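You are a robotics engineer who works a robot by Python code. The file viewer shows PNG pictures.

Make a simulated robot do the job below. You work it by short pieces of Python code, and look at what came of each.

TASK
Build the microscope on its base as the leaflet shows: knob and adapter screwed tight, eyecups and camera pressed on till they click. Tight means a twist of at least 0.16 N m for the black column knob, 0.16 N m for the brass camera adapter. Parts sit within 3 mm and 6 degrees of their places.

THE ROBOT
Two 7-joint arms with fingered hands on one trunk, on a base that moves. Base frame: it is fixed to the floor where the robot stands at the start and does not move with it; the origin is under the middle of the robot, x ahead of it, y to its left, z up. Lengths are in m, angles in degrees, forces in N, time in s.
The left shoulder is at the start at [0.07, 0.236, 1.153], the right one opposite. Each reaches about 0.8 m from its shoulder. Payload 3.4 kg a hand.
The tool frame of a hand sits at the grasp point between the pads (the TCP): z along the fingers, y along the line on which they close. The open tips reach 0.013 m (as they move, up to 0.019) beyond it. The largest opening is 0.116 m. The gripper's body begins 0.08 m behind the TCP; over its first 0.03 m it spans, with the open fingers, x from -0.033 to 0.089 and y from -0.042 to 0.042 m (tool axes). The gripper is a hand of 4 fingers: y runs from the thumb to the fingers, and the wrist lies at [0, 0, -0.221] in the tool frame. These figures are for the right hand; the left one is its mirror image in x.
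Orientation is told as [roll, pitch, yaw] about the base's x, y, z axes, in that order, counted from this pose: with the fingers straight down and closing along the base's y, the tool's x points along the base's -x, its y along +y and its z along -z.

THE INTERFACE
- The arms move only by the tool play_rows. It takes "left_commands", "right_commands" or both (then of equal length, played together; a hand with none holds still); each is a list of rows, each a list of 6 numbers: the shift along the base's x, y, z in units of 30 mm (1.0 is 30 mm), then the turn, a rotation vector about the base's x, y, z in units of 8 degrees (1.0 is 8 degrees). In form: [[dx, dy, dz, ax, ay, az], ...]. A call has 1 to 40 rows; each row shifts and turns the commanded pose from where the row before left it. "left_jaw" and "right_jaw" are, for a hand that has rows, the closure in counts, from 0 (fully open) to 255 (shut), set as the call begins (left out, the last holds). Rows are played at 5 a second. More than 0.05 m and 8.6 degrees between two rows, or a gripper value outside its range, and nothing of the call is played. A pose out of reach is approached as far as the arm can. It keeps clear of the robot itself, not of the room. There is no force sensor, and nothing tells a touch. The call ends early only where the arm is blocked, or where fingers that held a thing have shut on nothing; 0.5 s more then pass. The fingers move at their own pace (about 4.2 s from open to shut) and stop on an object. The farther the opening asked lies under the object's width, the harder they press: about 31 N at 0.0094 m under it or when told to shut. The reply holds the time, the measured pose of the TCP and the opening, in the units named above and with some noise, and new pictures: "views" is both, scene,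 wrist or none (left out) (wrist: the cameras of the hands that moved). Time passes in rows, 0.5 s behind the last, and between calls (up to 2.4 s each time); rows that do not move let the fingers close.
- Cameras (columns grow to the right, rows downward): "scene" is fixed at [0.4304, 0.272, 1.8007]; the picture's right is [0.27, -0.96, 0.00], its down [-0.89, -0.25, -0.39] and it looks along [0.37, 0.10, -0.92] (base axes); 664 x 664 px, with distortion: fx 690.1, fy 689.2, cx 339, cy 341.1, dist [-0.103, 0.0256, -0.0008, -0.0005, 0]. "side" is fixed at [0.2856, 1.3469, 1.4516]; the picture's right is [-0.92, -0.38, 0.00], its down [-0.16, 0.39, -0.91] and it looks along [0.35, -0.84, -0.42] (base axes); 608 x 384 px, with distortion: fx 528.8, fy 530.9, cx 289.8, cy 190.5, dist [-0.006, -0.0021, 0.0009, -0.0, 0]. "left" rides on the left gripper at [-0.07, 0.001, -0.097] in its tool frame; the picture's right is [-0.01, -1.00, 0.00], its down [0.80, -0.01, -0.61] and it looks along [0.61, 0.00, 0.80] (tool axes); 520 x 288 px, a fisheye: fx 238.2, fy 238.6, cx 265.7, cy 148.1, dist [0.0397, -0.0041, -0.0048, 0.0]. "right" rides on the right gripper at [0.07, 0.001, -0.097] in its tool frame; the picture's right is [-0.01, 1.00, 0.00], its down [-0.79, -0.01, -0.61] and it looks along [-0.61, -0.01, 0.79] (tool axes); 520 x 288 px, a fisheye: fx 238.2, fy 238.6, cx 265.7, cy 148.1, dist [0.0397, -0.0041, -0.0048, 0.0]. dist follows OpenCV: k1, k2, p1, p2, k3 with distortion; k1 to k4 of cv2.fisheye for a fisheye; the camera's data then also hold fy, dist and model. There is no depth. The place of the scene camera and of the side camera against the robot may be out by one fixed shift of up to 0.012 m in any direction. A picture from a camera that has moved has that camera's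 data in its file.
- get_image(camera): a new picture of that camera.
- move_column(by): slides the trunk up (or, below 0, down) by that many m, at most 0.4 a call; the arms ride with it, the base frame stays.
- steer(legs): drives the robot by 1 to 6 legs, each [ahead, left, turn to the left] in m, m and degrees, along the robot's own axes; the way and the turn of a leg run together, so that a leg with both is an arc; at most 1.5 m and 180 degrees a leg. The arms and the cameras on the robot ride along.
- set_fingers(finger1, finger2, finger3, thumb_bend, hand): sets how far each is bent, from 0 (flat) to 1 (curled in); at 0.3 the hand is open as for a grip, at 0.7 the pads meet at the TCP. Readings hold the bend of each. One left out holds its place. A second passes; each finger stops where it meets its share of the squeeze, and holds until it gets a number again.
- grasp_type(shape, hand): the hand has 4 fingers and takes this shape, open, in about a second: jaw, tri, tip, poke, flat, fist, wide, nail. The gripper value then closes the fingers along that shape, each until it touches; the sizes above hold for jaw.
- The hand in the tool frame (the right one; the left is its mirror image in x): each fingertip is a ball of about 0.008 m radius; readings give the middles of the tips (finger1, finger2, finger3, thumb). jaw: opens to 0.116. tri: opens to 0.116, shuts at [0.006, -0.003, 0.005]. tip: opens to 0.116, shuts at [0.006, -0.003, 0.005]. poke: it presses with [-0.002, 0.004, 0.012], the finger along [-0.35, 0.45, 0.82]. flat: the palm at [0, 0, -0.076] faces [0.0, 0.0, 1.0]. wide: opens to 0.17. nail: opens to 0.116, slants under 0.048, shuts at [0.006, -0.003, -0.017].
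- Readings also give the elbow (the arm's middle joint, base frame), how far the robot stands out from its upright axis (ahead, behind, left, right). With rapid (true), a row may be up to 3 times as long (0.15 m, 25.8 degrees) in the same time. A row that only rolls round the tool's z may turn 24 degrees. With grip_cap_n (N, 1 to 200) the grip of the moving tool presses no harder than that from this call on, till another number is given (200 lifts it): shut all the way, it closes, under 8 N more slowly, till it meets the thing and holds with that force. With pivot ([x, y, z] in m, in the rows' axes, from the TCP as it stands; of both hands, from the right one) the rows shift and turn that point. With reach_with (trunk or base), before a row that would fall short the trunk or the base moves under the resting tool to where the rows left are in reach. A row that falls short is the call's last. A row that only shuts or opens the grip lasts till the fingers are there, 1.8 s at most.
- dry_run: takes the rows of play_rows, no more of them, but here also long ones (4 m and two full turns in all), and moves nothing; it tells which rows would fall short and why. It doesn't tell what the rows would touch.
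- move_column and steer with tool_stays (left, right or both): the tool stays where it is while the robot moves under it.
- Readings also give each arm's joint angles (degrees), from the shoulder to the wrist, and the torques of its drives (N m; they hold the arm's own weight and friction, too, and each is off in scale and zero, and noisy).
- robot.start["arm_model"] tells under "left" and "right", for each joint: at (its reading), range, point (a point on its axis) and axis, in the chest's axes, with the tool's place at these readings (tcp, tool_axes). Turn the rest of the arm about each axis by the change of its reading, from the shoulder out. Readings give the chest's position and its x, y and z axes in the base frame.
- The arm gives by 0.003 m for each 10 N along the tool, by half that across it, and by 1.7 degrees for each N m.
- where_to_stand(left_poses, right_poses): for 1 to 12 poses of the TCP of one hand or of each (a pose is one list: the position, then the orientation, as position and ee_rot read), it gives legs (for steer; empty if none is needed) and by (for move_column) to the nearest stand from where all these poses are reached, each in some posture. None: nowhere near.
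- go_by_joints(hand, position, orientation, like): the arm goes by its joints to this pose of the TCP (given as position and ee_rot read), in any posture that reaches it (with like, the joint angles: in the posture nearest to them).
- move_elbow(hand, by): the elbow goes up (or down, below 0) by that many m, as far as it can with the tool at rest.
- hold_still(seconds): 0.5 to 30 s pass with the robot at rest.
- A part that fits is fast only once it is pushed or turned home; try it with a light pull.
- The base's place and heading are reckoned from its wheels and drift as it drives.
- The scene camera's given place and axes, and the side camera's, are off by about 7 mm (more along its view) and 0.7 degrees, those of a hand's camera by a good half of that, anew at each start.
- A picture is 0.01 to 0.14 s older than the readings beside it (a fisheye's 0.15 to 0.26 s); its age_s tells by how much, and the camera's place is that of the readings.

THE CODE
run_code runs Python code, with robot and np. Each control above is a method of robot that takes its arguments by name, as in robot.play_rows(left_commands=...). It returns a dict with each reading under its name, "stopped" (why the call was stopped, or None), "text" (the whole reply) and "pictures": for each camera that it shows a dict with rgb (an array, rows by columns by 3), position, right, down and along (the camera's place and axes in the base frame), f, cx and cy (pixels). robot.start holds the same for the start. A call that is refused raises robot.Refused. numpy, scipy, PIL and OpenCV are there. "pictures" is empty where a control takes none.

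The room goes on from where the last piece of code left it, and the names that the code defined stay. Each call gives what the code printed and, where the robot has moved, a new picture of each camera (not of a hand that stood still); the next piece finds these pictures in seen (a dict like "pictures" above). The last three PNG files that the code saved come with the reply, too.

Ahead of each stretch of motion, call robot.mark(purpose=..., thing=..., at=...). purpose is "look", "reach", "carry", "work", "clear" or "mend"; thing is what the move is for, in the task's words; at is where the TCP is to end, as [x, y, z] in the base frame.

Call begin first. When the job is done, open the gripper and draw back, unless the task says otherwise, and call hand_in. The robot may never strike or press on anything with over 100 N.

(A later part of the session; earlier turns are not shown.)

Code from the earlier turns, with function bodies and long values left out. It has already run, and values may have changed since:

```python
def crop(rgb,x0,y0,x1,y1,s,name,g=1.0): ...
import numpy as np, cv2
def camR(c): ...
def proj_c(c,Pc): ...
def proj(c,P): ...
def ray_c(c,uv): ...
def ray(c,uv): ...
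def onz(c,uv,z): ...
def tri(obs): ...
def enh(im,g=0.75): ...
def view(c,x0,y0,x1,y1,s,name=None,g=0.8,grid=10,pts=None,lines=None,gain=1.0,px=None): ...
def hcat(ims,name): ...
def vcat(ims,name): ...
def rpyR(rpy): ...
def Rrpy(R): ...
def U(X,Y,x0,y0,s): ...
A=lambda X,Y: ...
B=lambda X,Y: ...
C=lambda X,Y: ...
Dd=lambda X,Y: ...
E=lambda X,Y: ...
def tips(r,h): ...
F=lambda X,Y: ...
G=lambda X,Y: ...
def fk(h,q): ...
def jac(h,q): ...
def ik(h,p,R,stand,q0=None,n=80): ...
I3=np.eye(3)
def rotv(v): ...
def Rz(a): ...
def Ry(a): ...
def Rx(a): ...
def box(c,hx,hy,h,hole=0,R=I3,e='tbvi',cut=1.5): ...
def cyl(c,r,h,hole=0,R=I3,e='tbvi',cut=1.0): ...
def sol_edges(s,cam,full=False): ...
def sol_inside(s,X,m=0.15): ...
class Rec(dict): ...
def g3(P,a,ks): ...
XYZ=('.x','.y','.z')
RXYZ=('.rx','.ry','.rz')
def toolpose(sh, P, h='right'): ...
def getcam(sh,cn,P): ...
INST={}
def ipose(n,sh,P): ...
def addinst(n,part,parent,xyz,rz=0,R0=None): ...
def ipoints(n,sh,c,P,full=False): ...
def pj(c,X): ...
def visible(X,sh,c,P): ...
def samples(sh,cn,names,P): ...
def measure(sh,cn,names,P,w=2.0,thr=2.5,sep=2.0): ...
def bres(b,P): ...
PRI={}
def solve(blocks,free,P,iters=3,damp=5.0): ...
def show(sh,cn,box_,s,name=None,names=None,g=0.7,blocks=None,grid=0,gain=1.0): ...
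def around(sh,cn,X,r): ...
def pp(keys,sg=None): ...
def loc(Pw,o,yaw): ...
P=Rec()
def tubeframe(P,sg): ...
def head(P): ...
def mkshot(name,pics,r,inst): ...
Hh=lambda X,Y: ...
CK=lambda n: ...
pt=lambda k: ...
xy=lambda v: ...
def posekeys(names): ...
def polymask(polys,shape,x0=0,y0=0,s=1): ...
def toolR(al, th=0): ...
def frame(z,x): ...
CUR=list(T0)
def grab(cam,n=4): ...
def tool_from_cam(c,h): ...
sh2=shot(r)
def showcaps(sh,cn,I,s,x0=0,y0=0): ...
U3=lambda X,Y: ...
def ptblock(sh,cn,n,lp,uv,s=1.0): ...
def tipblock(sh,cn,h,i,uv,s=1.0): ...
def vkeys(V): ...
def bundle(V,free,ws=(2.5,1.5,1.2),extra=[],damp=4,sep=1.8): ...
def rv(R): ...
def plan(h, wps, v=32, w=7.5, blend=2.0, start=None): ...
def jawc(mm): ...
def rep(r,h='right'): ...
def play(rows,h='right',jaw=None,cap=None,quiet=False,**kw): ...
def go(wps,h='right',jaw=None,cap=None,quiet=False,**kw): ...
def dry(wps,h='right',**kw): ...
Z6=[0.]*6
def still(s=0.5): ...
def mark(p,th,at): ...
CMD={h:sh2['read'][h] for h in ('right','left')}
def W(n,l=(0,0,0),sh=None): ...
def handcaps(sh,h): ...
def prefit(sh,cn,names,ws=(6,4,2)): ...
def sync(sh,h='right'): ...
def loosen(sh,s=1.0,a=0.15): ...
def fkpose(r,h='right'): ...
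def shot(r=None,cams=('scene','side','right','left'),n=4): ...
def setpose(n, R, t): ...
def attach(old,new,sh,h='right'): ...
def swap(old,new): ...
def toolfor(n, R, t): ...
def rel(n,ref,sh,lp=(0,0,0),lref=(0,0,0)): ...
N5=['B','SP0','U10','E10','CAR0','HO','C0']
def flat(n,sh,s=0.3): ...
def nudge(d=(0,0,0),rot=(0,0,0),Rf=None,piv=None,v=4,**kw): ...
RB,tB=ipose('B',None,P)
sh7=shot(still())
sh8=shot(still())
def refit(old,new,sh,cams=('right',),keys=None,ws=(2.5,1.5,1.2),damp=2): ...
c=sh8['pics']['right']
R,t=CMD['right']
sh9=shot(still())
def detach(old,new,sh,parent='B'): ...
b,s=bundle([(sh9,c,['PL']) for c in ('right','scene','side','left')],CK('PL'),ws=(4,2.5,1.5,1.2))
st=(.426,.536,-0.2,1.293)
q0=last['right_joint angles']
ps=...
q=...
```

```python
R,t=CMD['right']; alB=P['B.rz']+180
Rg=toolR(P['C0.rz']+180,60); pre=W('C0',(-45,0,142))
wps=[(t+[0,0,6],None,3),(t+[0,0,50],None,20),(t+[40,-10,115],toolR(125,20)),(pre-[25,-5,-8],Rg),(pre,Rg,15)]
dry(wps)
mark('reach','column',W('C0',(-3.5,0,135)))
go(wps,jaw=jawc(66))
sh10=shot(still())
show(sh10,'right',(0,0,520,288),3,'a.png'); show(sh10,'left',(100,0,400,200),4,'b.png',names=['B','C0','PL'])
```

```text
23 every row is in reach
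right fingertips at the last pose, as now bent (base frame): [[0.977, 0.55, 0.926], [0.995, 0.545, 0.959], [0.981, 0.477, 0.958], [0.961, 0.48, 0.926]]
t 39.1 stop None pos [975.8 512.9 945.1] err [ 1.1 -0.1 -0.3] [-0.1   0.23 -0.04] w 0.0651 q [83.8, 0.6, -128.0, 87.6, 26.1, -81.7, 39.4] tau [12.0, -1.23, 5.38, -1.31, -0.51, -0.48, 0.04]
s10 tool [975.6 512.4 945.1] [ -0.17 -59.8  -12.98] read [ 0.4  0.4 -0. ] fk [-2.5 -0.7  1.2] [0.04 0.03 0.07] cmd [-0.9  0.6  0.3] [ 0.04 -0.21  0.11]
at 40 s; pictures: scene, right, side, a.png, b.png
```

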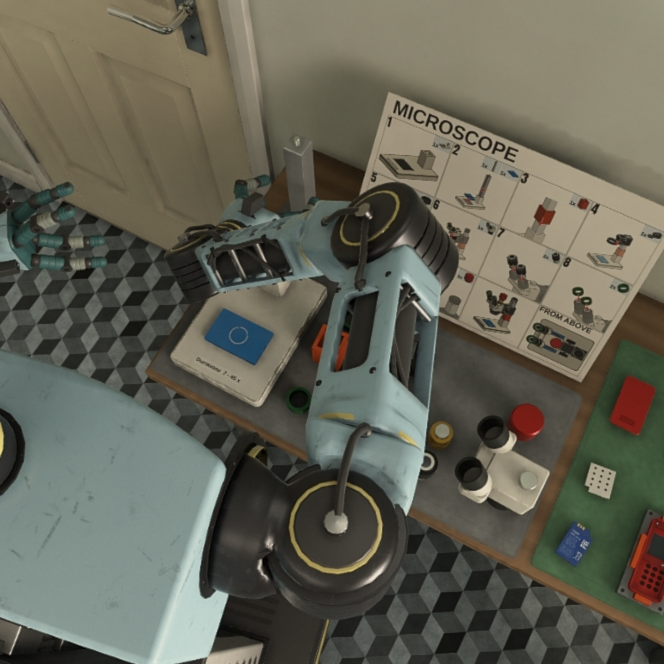

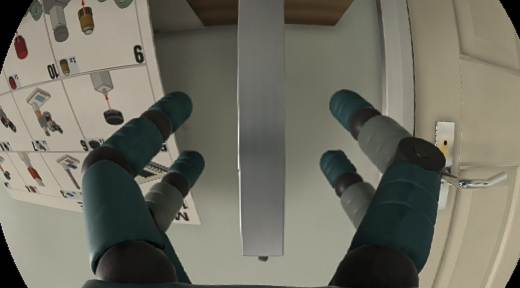

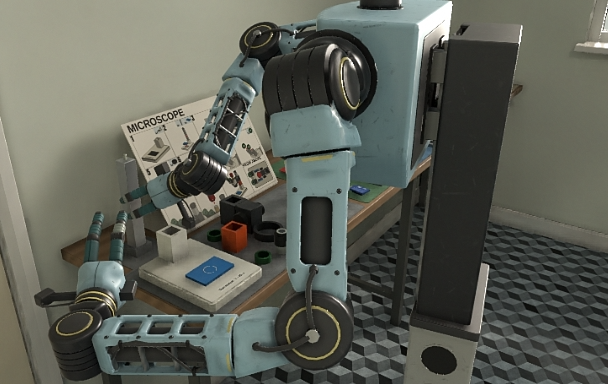

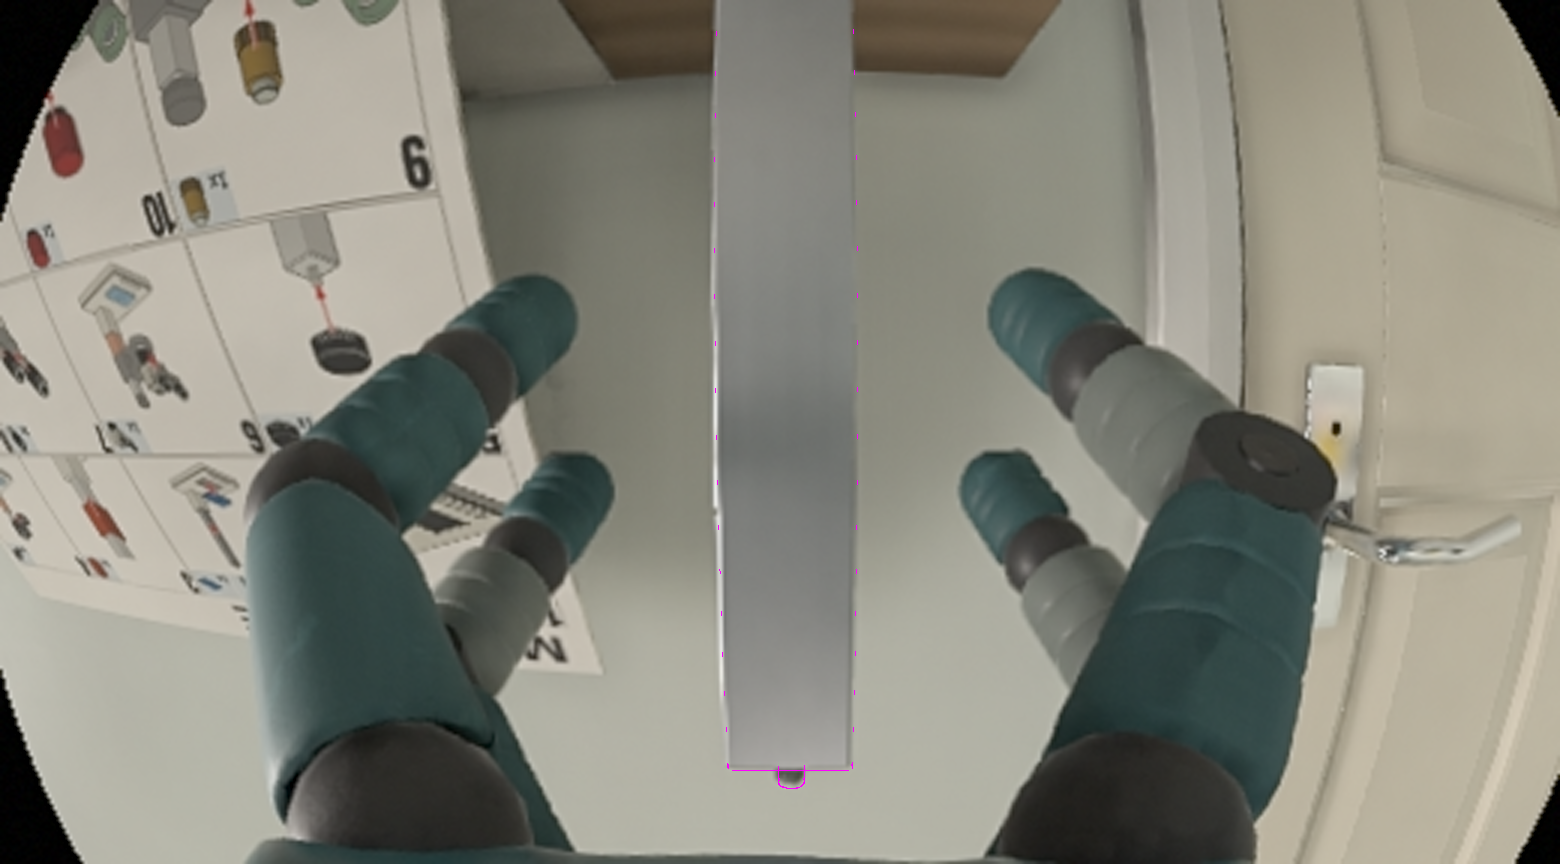

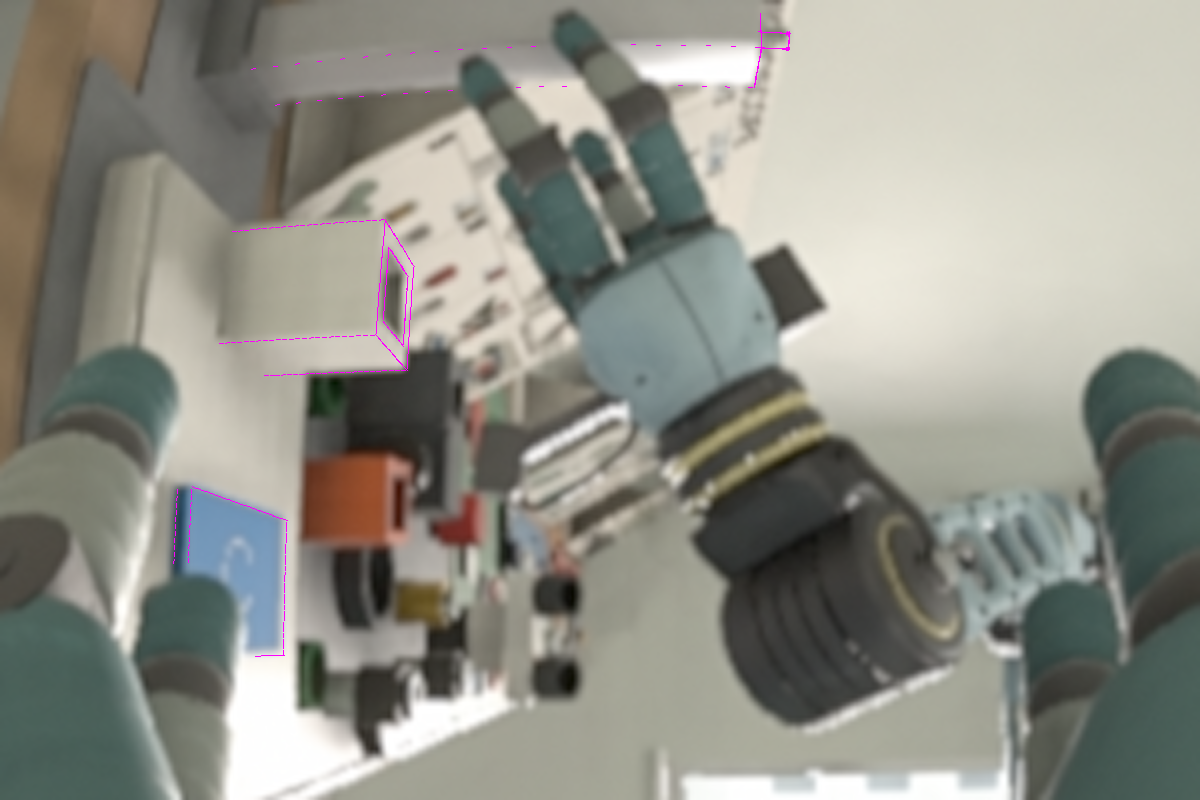

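```python
tg=W('C0',(-4,-0.4,135))
go([(tg,toolR(alB-0.1,60),12)],jaw=jawc(46))
play([Z6]*2,jaw=255,cap=200); print(last['right_fingertips'])
sh11=shot(still())
show(sh11,'right',(0,0,520,288),3,'a.png'); hcat([show(sh11,'left',(140,0,320,120),5,names=['B','C0','PL']),show(sh11,'side',(105,145,185,260),6,names=['C0'])],'b.png')
```

```text
t 41.3 stop None pos [1015.5  501.8  936.9] err [ 1.  -1.6 -1.5] [-0.11  0.43  0.23] w 0.0464 q [80.3, 3.0, -124.8, 79.5, 22.6, -75.2, 33.5] tau [13.02, -1.14, 5.22, -1.29, -0.55, -0.46, 0.08]
t 43.0 stop None pos [1015.9  501.8  937. ] err [ 1.4 -1.6 -1.4] [-0.08  0.33  0.21] w 0.0267 q [80.3, 3.0, -124.9, 79.6, 22.4, -75.2, 33.6] tau [12.61, -1.73, 5.68, -0.93, -0.56, -0.64, 0.08]
[[0.0194, 0.0199, 0.0054], [-0.0185, 0.0193, 0.0045], [-0.0187, -0.0199, 0.0045], [0.0197, -0.0188, 0.0034]]
s11 tool [1015.8  501.9  937.4] [ -0.17 -59.77 -12.48] read [ 0.1 -0.2 -0.4] fk [-2.6 -0.2  1.6] [ 0.1  -0.05  0.07] cmd [-1.2  1.5  1. ] [ 0.03 -0.24 -0.15]
at 44 s; pictures: scene, right, side, a.png, b.png
```

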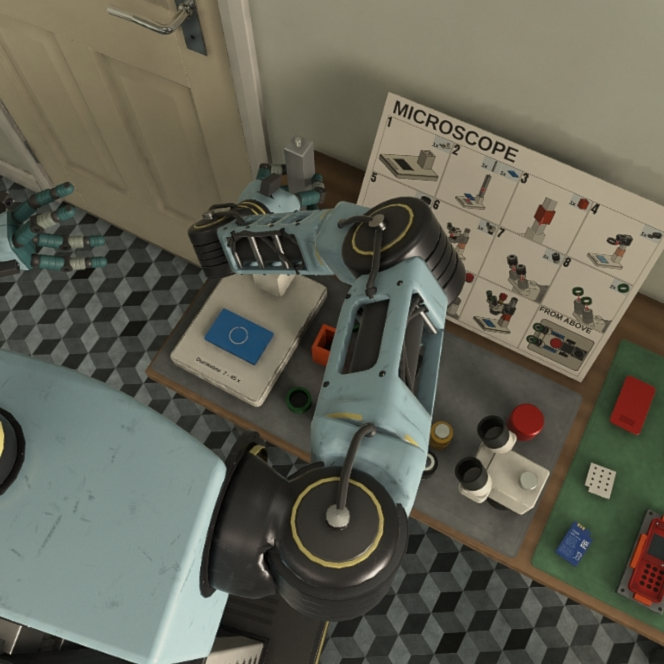

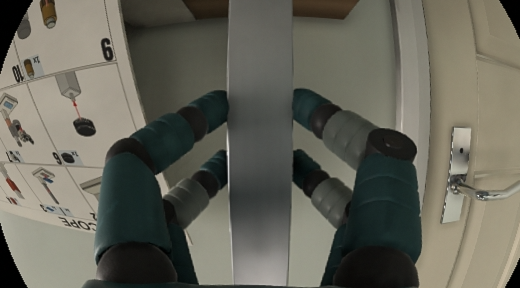

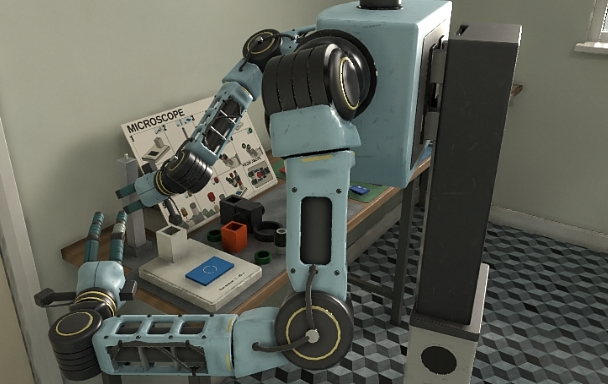

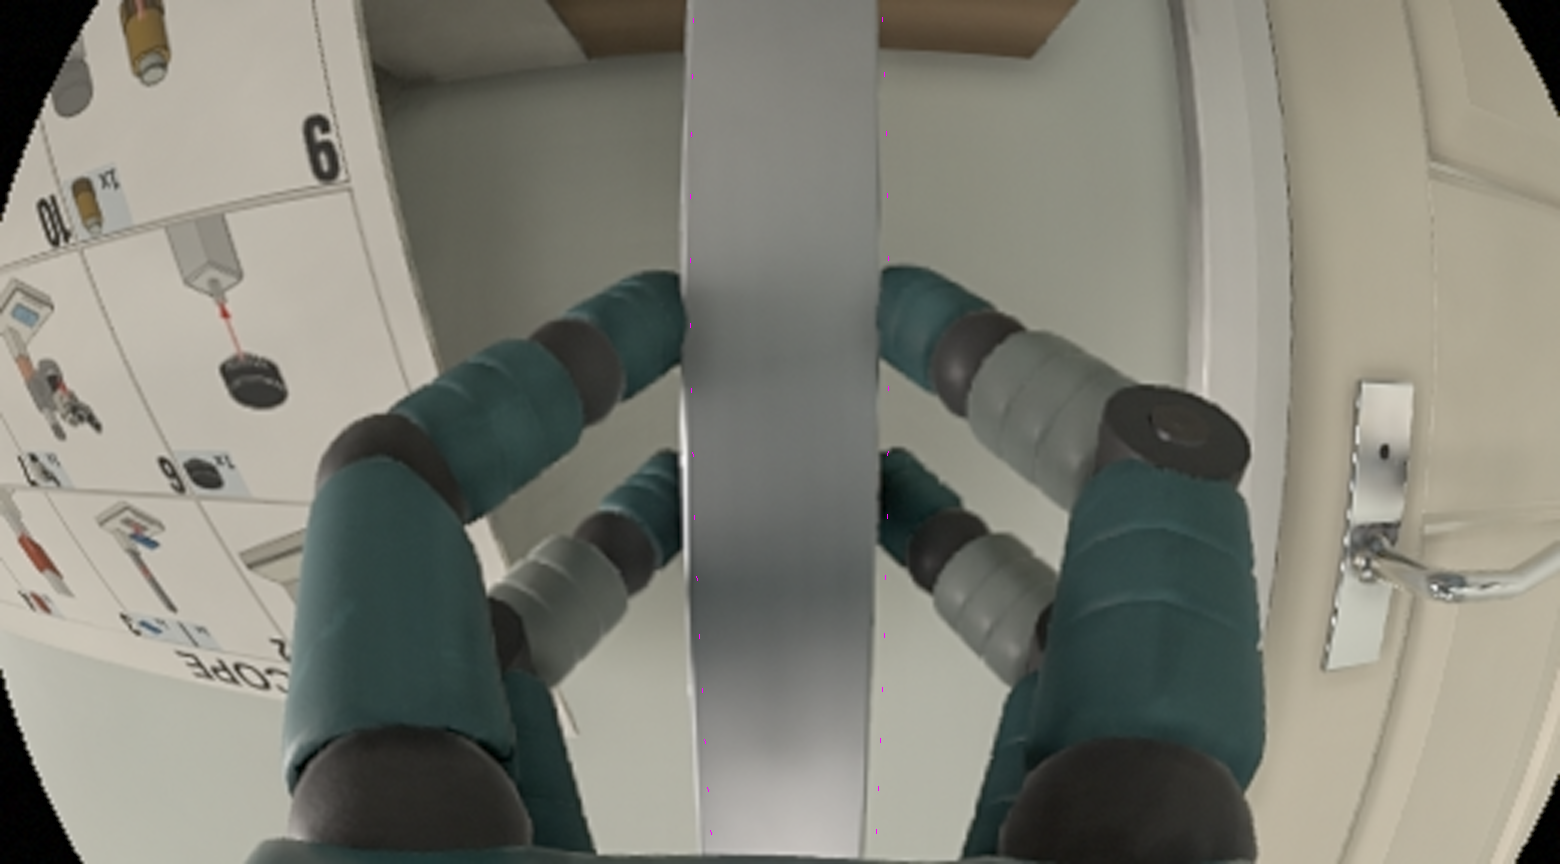

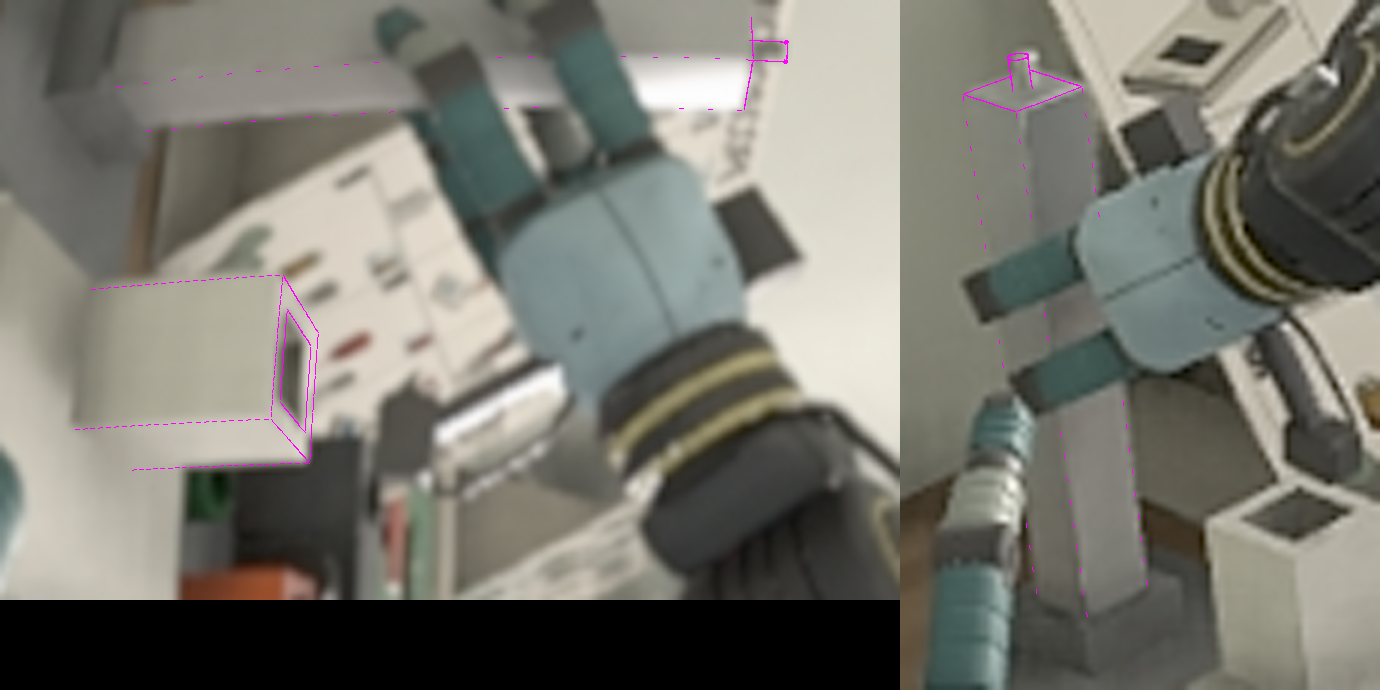

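```python
attach('C0','Ch',sh11); swap('C0','Ch'); sh11['inst']=list(CUR)
b,s=bundle([(sh11,c,['Ch']) for c in ('right','scene','side','left')],CK('Ch'),ws=(5,2.5,1.5),damp=1.5); pp(CK('Ch'),s)
R,t=CMD['right']
TILT=np.array([-1,-1,0])/np.sqrt(2)*7   # top leans to front-left
p1,R1=toolfor('Ch',RB@rotv(TILT),W('B',(1.5,-1.5,85+10)))
print(rotv(TILT)@[-15,15,0])
wps=[(t+[0,0,26],None,7),(t+[-5,0,85],None,22),((t+p1)/2*[1,1,0]+[0,0,p1[2]+14],R1,22),(p1+[0,0,10],R1,15),(p1,R1,6)]
dry(wps)
mark('carry','column',W('B',(-4,0,157)))
go(wps)
sh12=shot(still(1.0))
show(sh12,'right',(0,0,520,288),2,'a.png'); hcat([show(sh12,'left',(170,35,250,110),8,names=['B','Ch']),show(sh12,'side',(150,195,195,250),11,names=['Ch','B']),show(sh12,'scene',(245,225,300,285),9,names=['Ch','B'])],'b.png')
```

```text
median 0.587 n 202
Ch.x 4.69(0.51), Ch.y 0.99(0.27), Ch.z -134.60(0.26), Ch.rx 0.36(0.08), Ch.ry -0.59(0.16), Ch.rz -0.32(0.58)
[-14.8882  14.8882  -2.5852]
17 every row is in reach
right fingertips at the last pose, as now bent (base frame): [[0.896, 0.55, 1.01], [0.912, 0.549, 1.045], [0.904, 0.511, 1.048], [0.886, 0.512, 1.015]]
t 47.3 stop None pos [ 896.4  531.8 1031.8] err [0.1 0.6 0. ] [0.28 0.35 0.31] w 0.0268 q [89.4, 0.5, -119.7, 107.8, 29.7, -104.0, 35.5] tau [11.46, -1.44, 6.47, -0.97, -0.97, -0.94, 0.08]
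s12 tool [ 896.   531.7 1031.7] [-11.74 -63.2   -1.42] read [0.5 0.2 0.2] fk [-2.  -1.3 -0. ] [ 0.15 -0.1  -0.  ] cmd [ 0.3 -0.5  0.1] [-0.26 -0.34 -0.25]
at 48 s; pictures: scene, right, side, a.png, b.png
```

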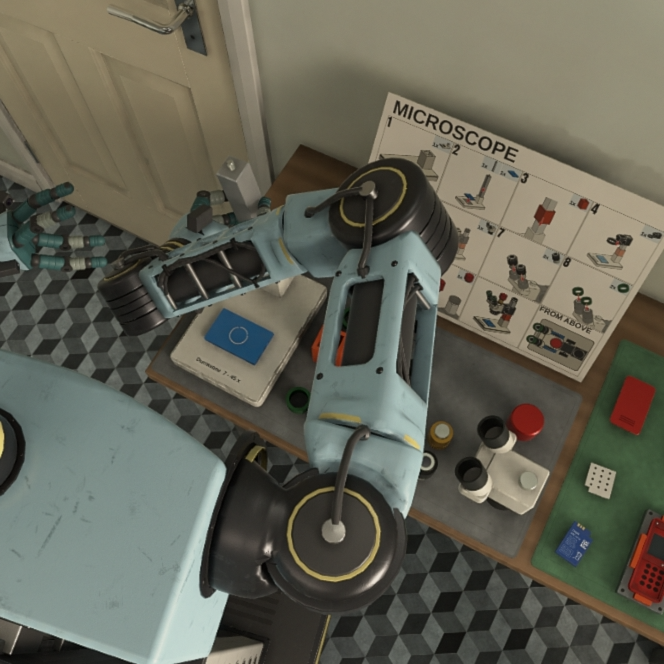

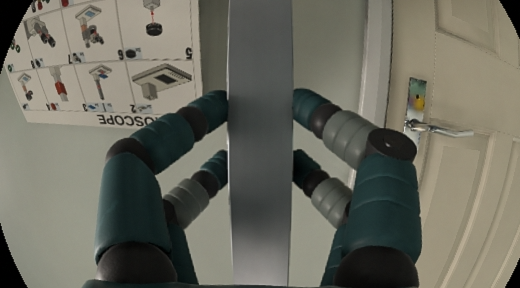

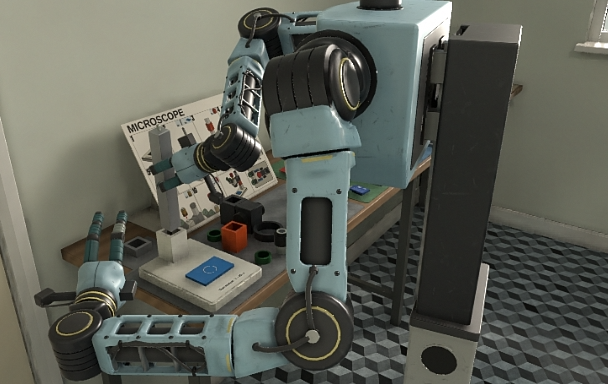

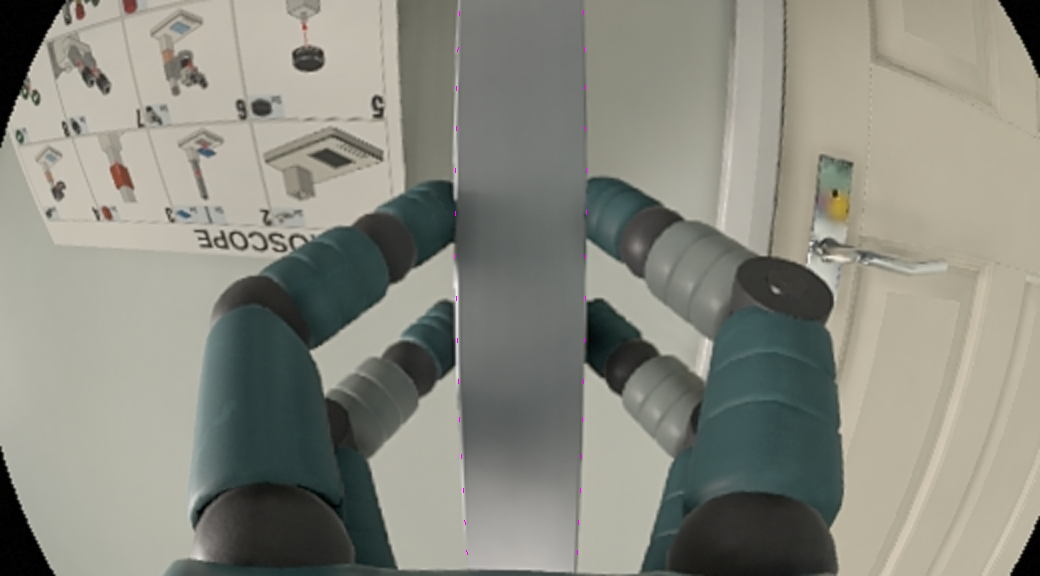

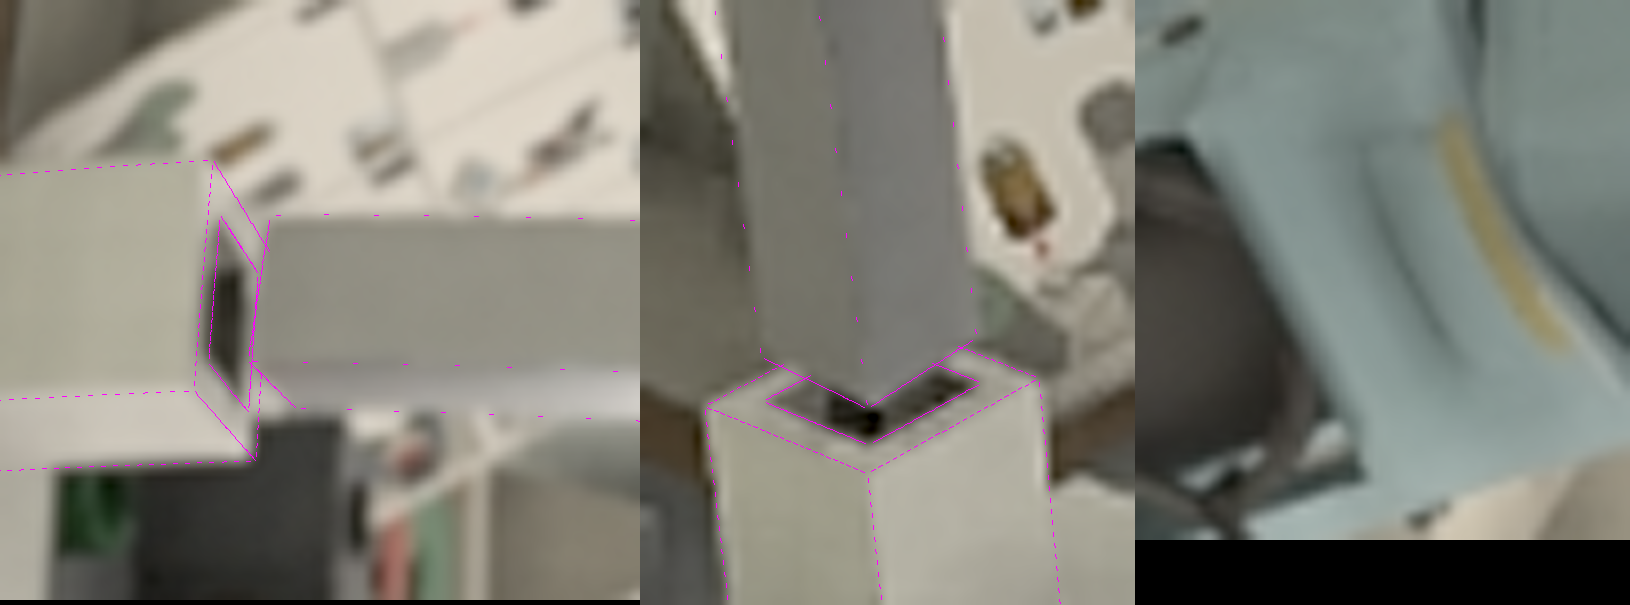

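```python
def leftfit(sh,names=('B','PL','SP0','HD0','E10')):
    names=[n for n in names if n in sh['inst']]
    R,t=toolpose(sh2,P,'left'); sh['tool']['left']=(R,t)
    for k in XYZ: PRI[sh['name']+'l'+k]=(0,0.6)
    for k in RXYZ: PRI[sh['name']+'l'+k]=(0,0.08)
    bundle([(sh,'left',names)],CK(sh['name']+'l'),ws=(2,1.5)); pp(CK(sh['name']+'l'))
leftfit(sh10); leftfit(sh12)
b,s=bundle([(sh12,c,['Ch']) for c in ('right','scene','side','left')],CK('Ch')+CK('s12r'),ws=(2,1.5,1.2),damp=1.0); pp(CK('Ch')+CK('s12r'),s)
print(rel('Ch','B',sh12,lref=(0,0,85)), TILT)
def resid(b):
    for x in b:
        r=bres(x,P)/x['w']; print(x['cn'],x['n'],{str(k):(round(float(np.median(r[x['N']==k])),2),int((x['N']==k).sum())) for k in np.unique(x['N'])})
resid(b); resid(measure(sh12,'side',['B'],P,1.2)+measure(sh12,'left',['B'],P,1.2))
hcat([show(sh12,'left',(170,35,400,110),6,names=['B','Ch'],blocks=b).rotate(90,expand=True),show(sh12,'side',(135,115,195,250),10,names=['Ch','B'],blocks=b),show(sh12,'scene',(210,150,275,225),9,names=['Ch'],blocks=b)],'b.png')
```

```text
median 0.359 n 215
s10l.x -0.31, s10l.y -0.10, s10l.z 0.70, s10l.rx -0.03, s10l.ry 0.03, s10l.rz -0.04
median 0.314 n 213
s12l.x -0.19, s12l.y 0.01, s12l.z 0.75, s12l.rx -0.02, s12l.ry 0.01, s12l.rz -0.04
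median 0.563 n 264
Ch.x 3.81(0.46), Ch.y 1.01(0.20), Ch.z -134.60(0.59), Ch.rx 0.35(0.07), Ch.ry -0.10(0.14), Ch.rz -0.69(0.48), s12r.x -0.44(0.35), s12r.y -0.10(0.21), s12r.z -0.04(0.57), s12r.rx -0.05(0.10), s12r.ry 0.02(0.11), s12r.rz -0.01(0.12)
(array([-1.06, -0.89,  9.71]), array([-4.81, -4.08, -0.14])) [-4.9497 -4.9497  0.    ]
right Ch {'0v1': (-0.02, 15), '0v2': (0.09, 14)}
scene Ch {'0t0': (0.36, 11), '0t1': (-0.02, 11), '0t2': (1.45, 16), '0t3': (0.29, 8), '0v1': (0.0, 9), '0v2': (-0.13, 6), '0v3': (-0.06, 7), '1t': (0.03, 7), '1v0': (0.33, 2), '1v1': (-0.99, 2)}
side Ch {'0b0': (0.42, 4), '0b1': (0.28, 5), '0t0': (-0.3, 6), '0t1': (-0.27, 9), '0t2': (-0.31, 4), '0t3': (0.13, 5), '0v0': (0.06, 20), '0v1': (0.24, 14), '0v2': (0.02, 16), '1t': (0.31, 2), '1v0': (-0.37, 2), '1v1': (-0.2, 2)}
left Ch {'0b1': (0.25, 1), '0t0': (0.47, 8), '0t1': (0.13, 5), '0v0': (0.07, 22), '0v1': (-0.01, 13), '0v2': (-0.1, 15), '1t': (0.12, 3)}
side B {'1i0': (-0.23, 6), '1i1': (-0.15, 9), '1t0': (0.09, 10), '1t1': (-0.19, 10), '1t2': (0.05, 2), '1t3': (0.17, 2), '1v0': (-0.09, 22), '1v1': (-0.01, 23), '1v2': (0.07, 22), '2t0': (-0.2, 19), '2t1': (-0.09, 17)}
left B {'1i1': (-0.16, 6), '1i3': (0.1, 3), '1t1': (-0.32, 9), '1t3': (-0.28, 5), '1v0': (-0.01, 22), '1v1': (-0.07, 24), '1v2': (-0.19, 15), '2t0': (-0.36, 11)}
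at 48 s; pictures: b.png
```

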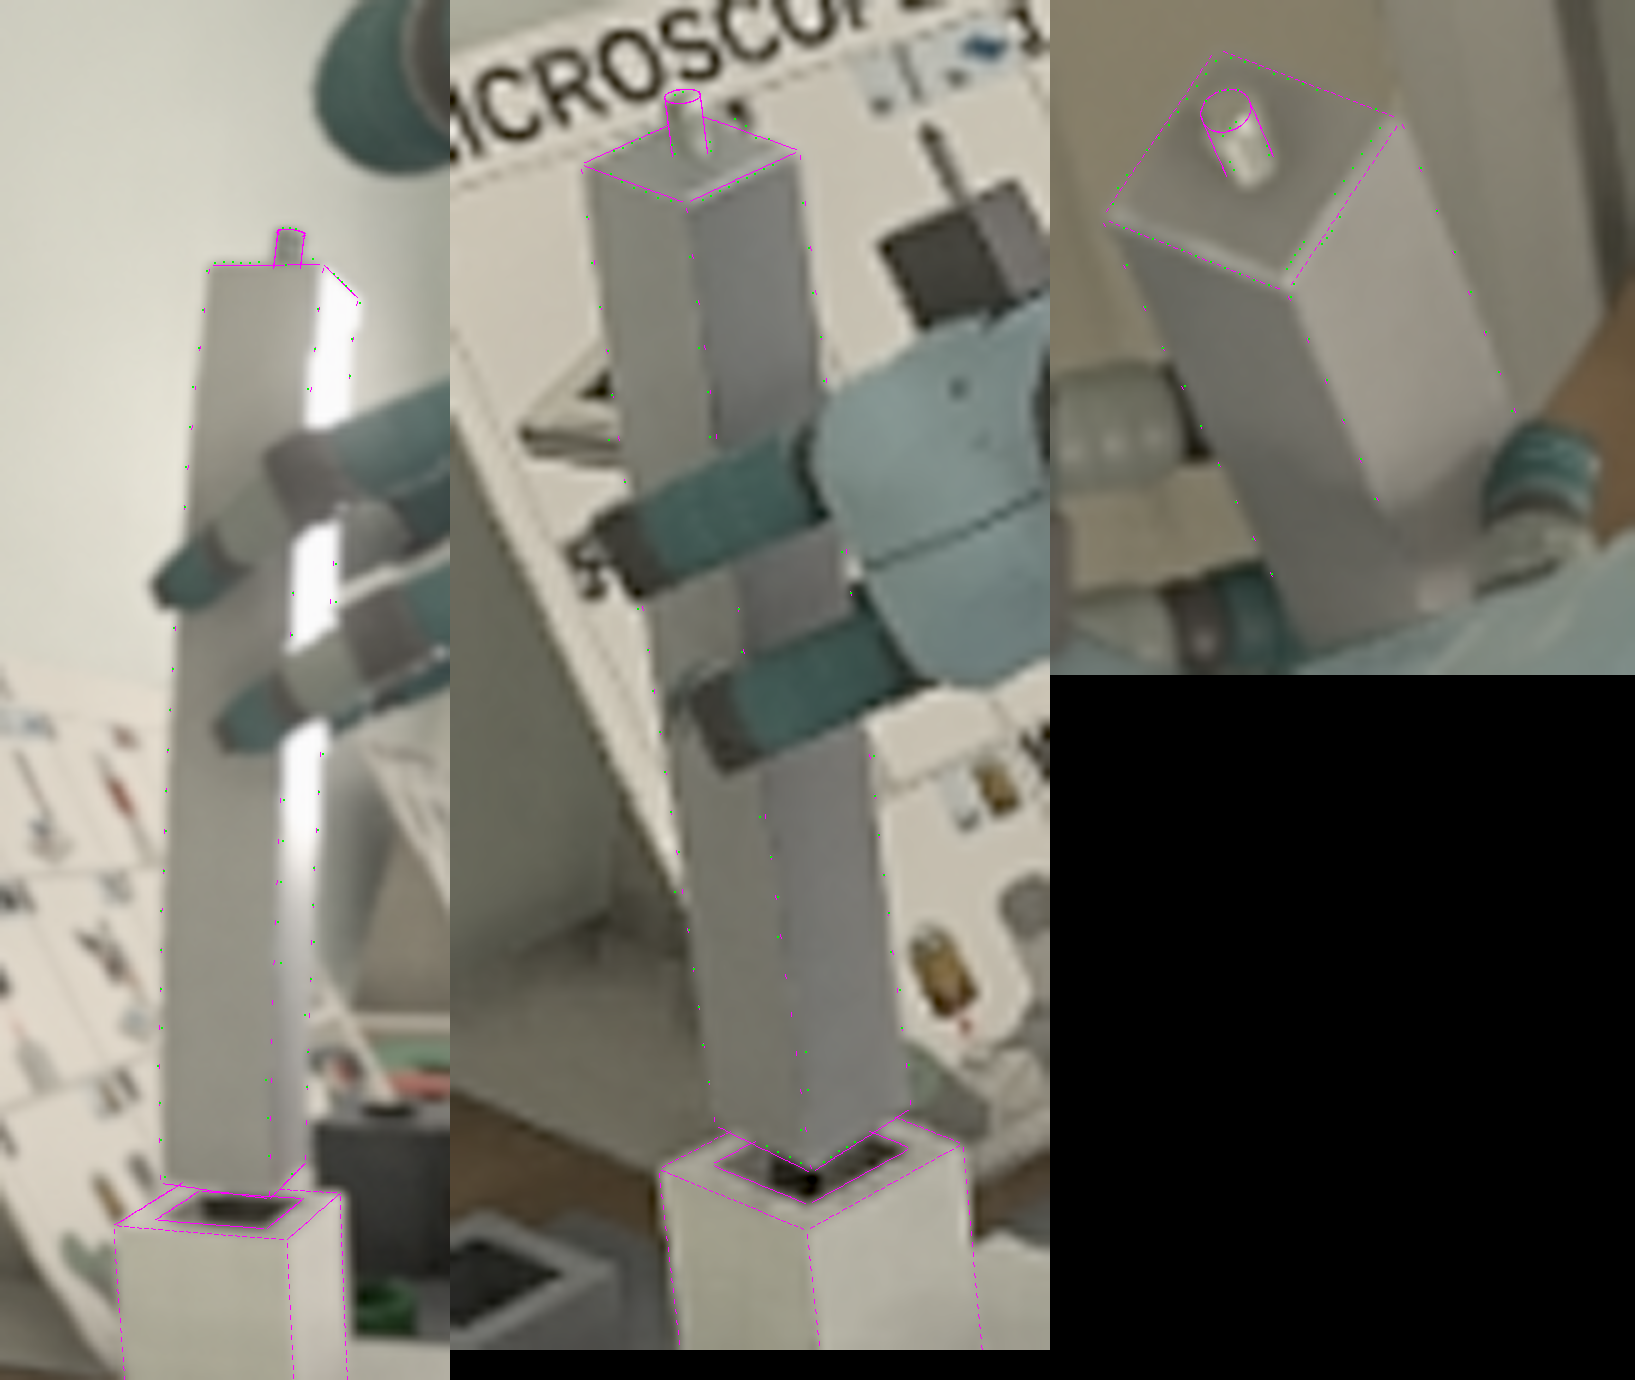

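```python
def blendsync(sh,a=0.6):
    R,t=toolpose(sh,P); Rc,tc=CMD['right']; CMD['right']=(rotv(a*rv(R@Rc.T))@Rc,tc+a*(t-tc))
P['Ch.z']+=0.6
blendsync(sh12)
def wpB(n,xyz,rot,v,ref='B',Rx_=I3):
    Rr,tr=ipose(ref,None,P); p,R=toolfor(n,Rr@rotv(rot)@Rx_,Rr@np.array(xyz,float)+tr); return (p,R,v)
go([wpB('Ch',(1.5,-1.5,85+4),TILT,3),wpB('Ch',(1.5,-1.5,85+0.9),TILT,1.5),wpB('Ch',(-1.7,1.7,85+0.5),TILT,1.5),wpB('Ch',(-1.5,1.5,85-2),TILT*0.9,1.5),wpB('Ch',(-1.0,1.0,85-4),TILT*0.6,2.5)],blend=1)
def colcheck(nm,old):
    sh=shot(still()); leftfit(sh)
    INST[nm]=dict(INST[old])
    for k in XYZ+RXYZ: P[nm+k]=P[old+k]
    swap(old,nm); sh['inst']=list(CUR)
    b,s=bundle([(sh,c,[nm]) for c in ('right','scene','side','left')],CK(nm)+CK(sh['name']+'r'),ws=(3,2,1.5,1.2),damp=1.0); pp(CK(nm)+CK(sh['name']+'r'),s)
    print(rel(nm,'B',sh,lref=(0,0,85)))
    hcat([show(sh,'left',(150,35,400,110),5,names=['B',nm],blocks=b).rotate(90,expand=True),show(sh,'side',(135,115,195,260),8,names=[nm,'B'],blocks=b),show(sh,'side',(150,210,195,250),14,names=[])],'b.png')
    return sh
sh13=colcheck('Ch2','Ch')
```

```text
t 51.3 stop None pos [ 898.   529.8 1018.7] err [0.4 1.2 0.8] [-0.14  0.1  -0.13] w 0.0268 q [88.5, 1.5, -120.9, 107.6, 28.6, -101.7, 37.4] tau [11.73, -1.19, 6.99, -0.53, -0.71, -0.78, 0.04]
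s13 tool [ 898.3  528.8 1018.4] [ -7.77 -62.24  -5.04] read [-0.1  0.9  0.2] fk [-2.4 -2.3 -0.6] [0.15 0.01 0.03] cmd [-0.7 -0.2 -0.5] [ 0.12 -0.16  0.24]
median 0.288 n 229
s13l.x 0.07, s13l.y -0.03, s13l.z 0.80, s13l.rx -0.02, s13l.ry -0.02, s13l.rz -0.04
median 0.599 n 247
Ch2.x 4.87(0.47), Ch2.y 0.84(0.20), Ch2.z -134.40(0.59), Ch2.rx 0.28(0.07), Ch2.ry -0.58(0.15), Ch2.rz -0.71(0.50), s13r.x -0.62(0.35), s13r.y -0.67(0.23), s13r.z -0.01(0.58), s13r.rx -0.02(0.10), s13r.ry 0.01(0.11), s13r.rz 0.00(0.12)
(array([-0.12, -0.09, -3.84]), array([-3.22, -3.32, -0.24]))
at 52 s; pictures: scene, right, side, b.png
```

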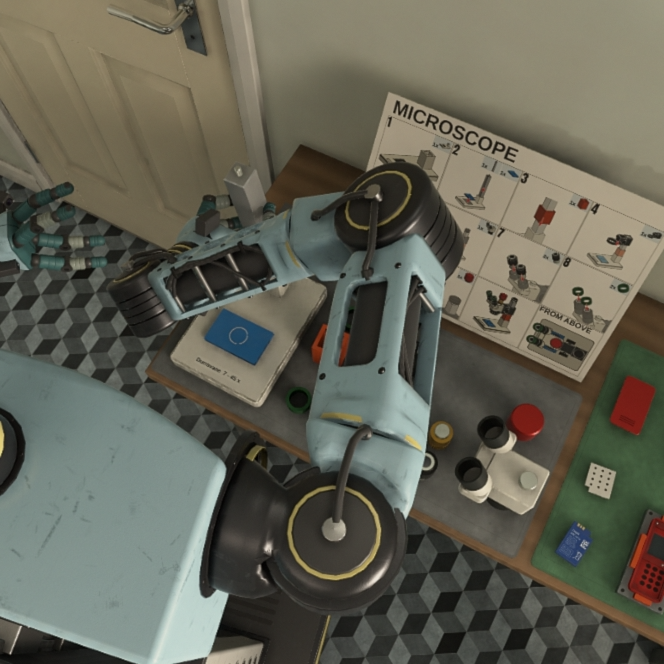

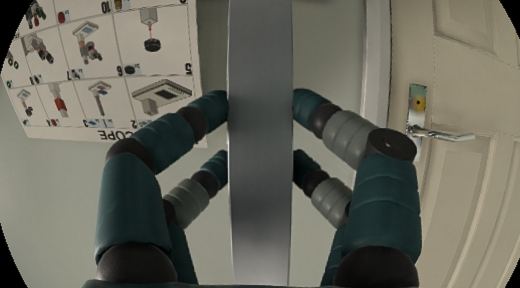

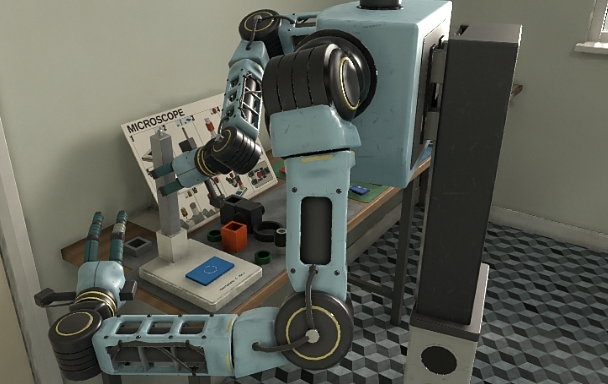

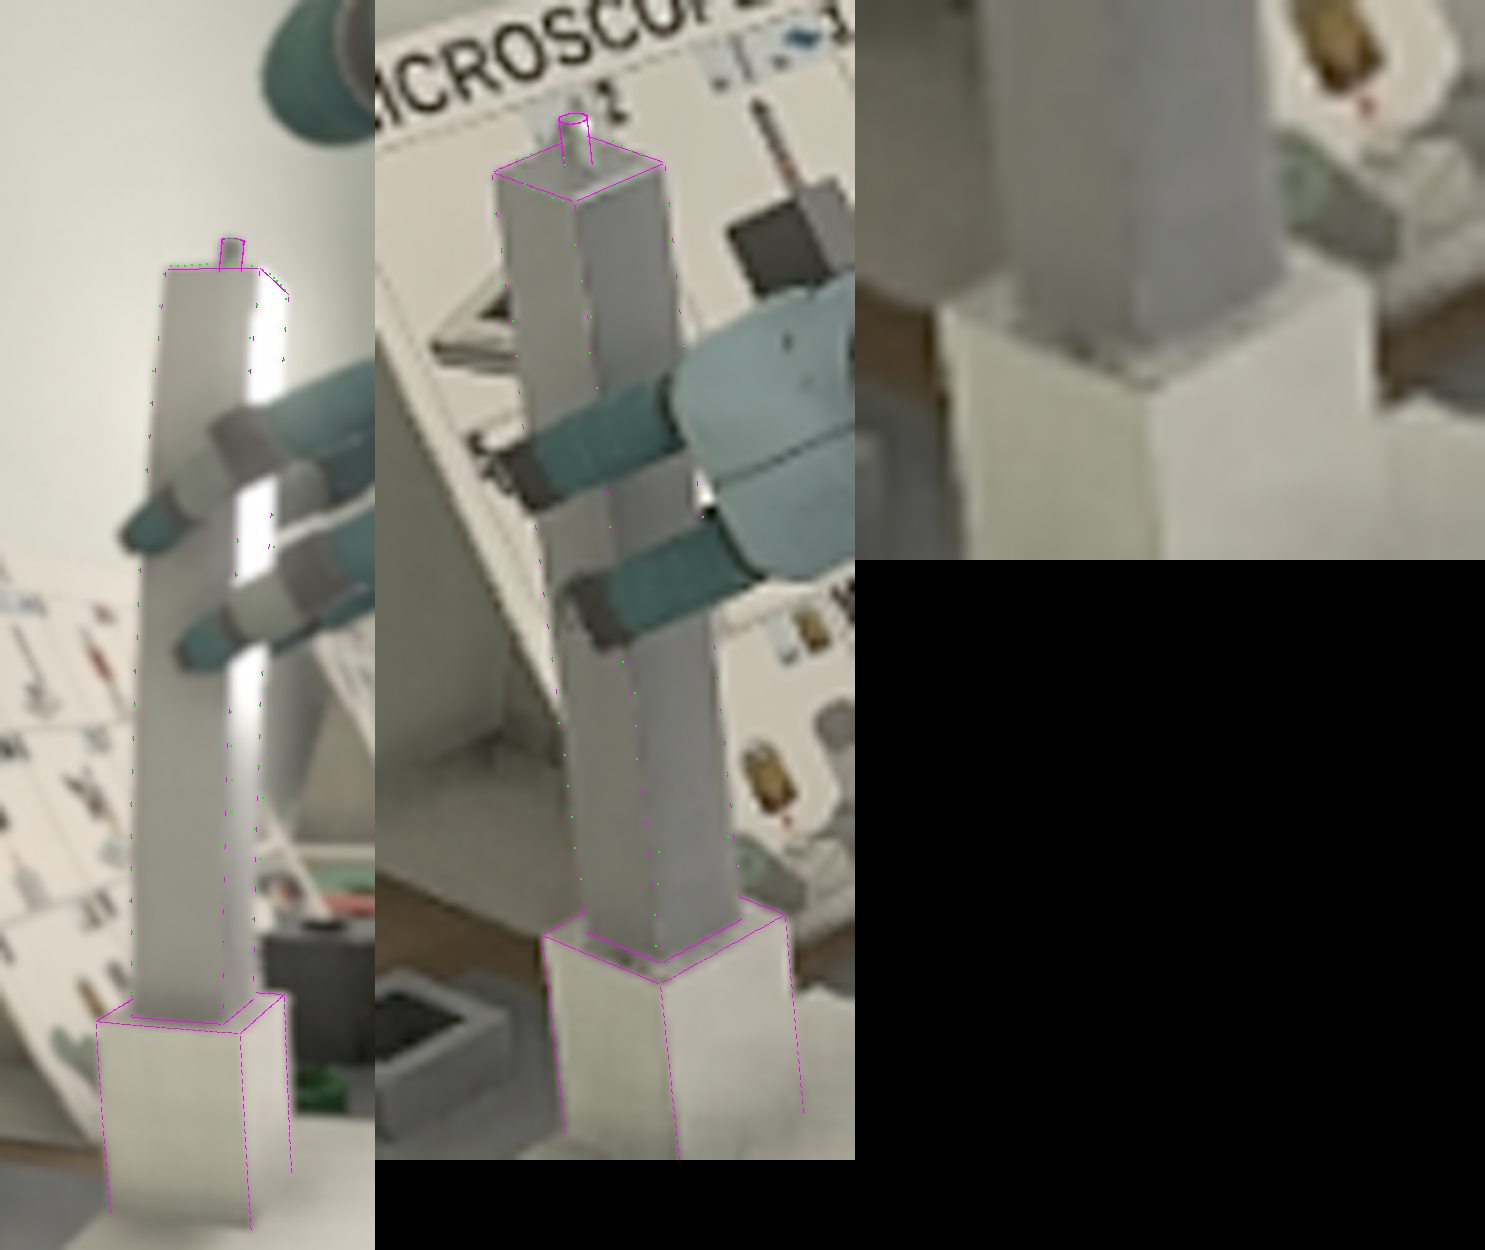

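```python
for k in XYZ+RXYZ: P['Ch2'+k]=0.5*(P['Ch2'+k]+P['Ch'+k])
def zerr(r=None): return (r or last)['right_position'][2]*1000-CMD['right'][1][2]
go([wpB('Ch2',(-0.2,0.2,85-6),(0,0,0),4),wpB('Ch2',(0,0,85-22),(0,0,0),5)],blend=1.5)
if zerr()<2.5:
    go([wpB('Ch2',(0,0,26),(0,0,0),8),wpB('Ch2',(0,0,19),(0,0,0),3)],blend=1.5)
sh14=colcheck('Ch3','Ch2')
```

```text
t 53.8 stop None pos [ 904.8  519.1 1001. ] err [ 1.2 -0.   0.4] [ 0.22  0.08 -0.26] w 0.0268 q [87.2, 5.5, -121.3, 108.2, 26.7, -96.9, 39.2] tau [11.38, -1.38, 6.31, -0.55, -0.81, -0.97, 0.04]
t 55.8 stop None pos [903.6 518.1 958.2] err [-0.  -1.   1.6] [ 0.21 -0.22 -0.18] w 0.0267 q [82.8, 2.7, -125.5, 102.6, 23.6, -94.5, 42.1] tau [7.97, -1.53, 4.04, 0.36, 0.36, 0.12, 0.08]
s14 tool [902.9 518.  959.2] [ -0.37 -59.65 -11.63] read [ 0.5  0.1 -1.1] fk [-1.4 -0.7  2.2] [ 0.11 -0.15  0.18] cmd [ 0.7  1.1 -2.6] [-0.16  0.26  0.36]
median 0.297 n 194
s14l.x 0.06, s14l.y 0.17, s14l.z 0.75, s14l.rx -0.02, s14l.ry -0.01, s14l.rz -0.04
median 0.58 n 211
Ch3.x 5.17(0.53), Ch3.y 0.30(0.22), Ch3.z -133.67(0.60), Ch3.rx 0.14(0.08), Ch3.ry -0.60(0.18), Ch3.rz -1.31(0.55), s14r.x -0.31(0.37), s14r.y 0.37(0.24), s14r.z -0.03(0.58), s14r.rx -0.00(0.11), s14r.ry 0.00(0.11), s14r.rz -0.01(0.12)
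(array([  0.48,  -1.08, -62.89]), array([ 0.04, -0.47, -0.98]))
at 57 s; pictures: scene, right, side, b.png
```

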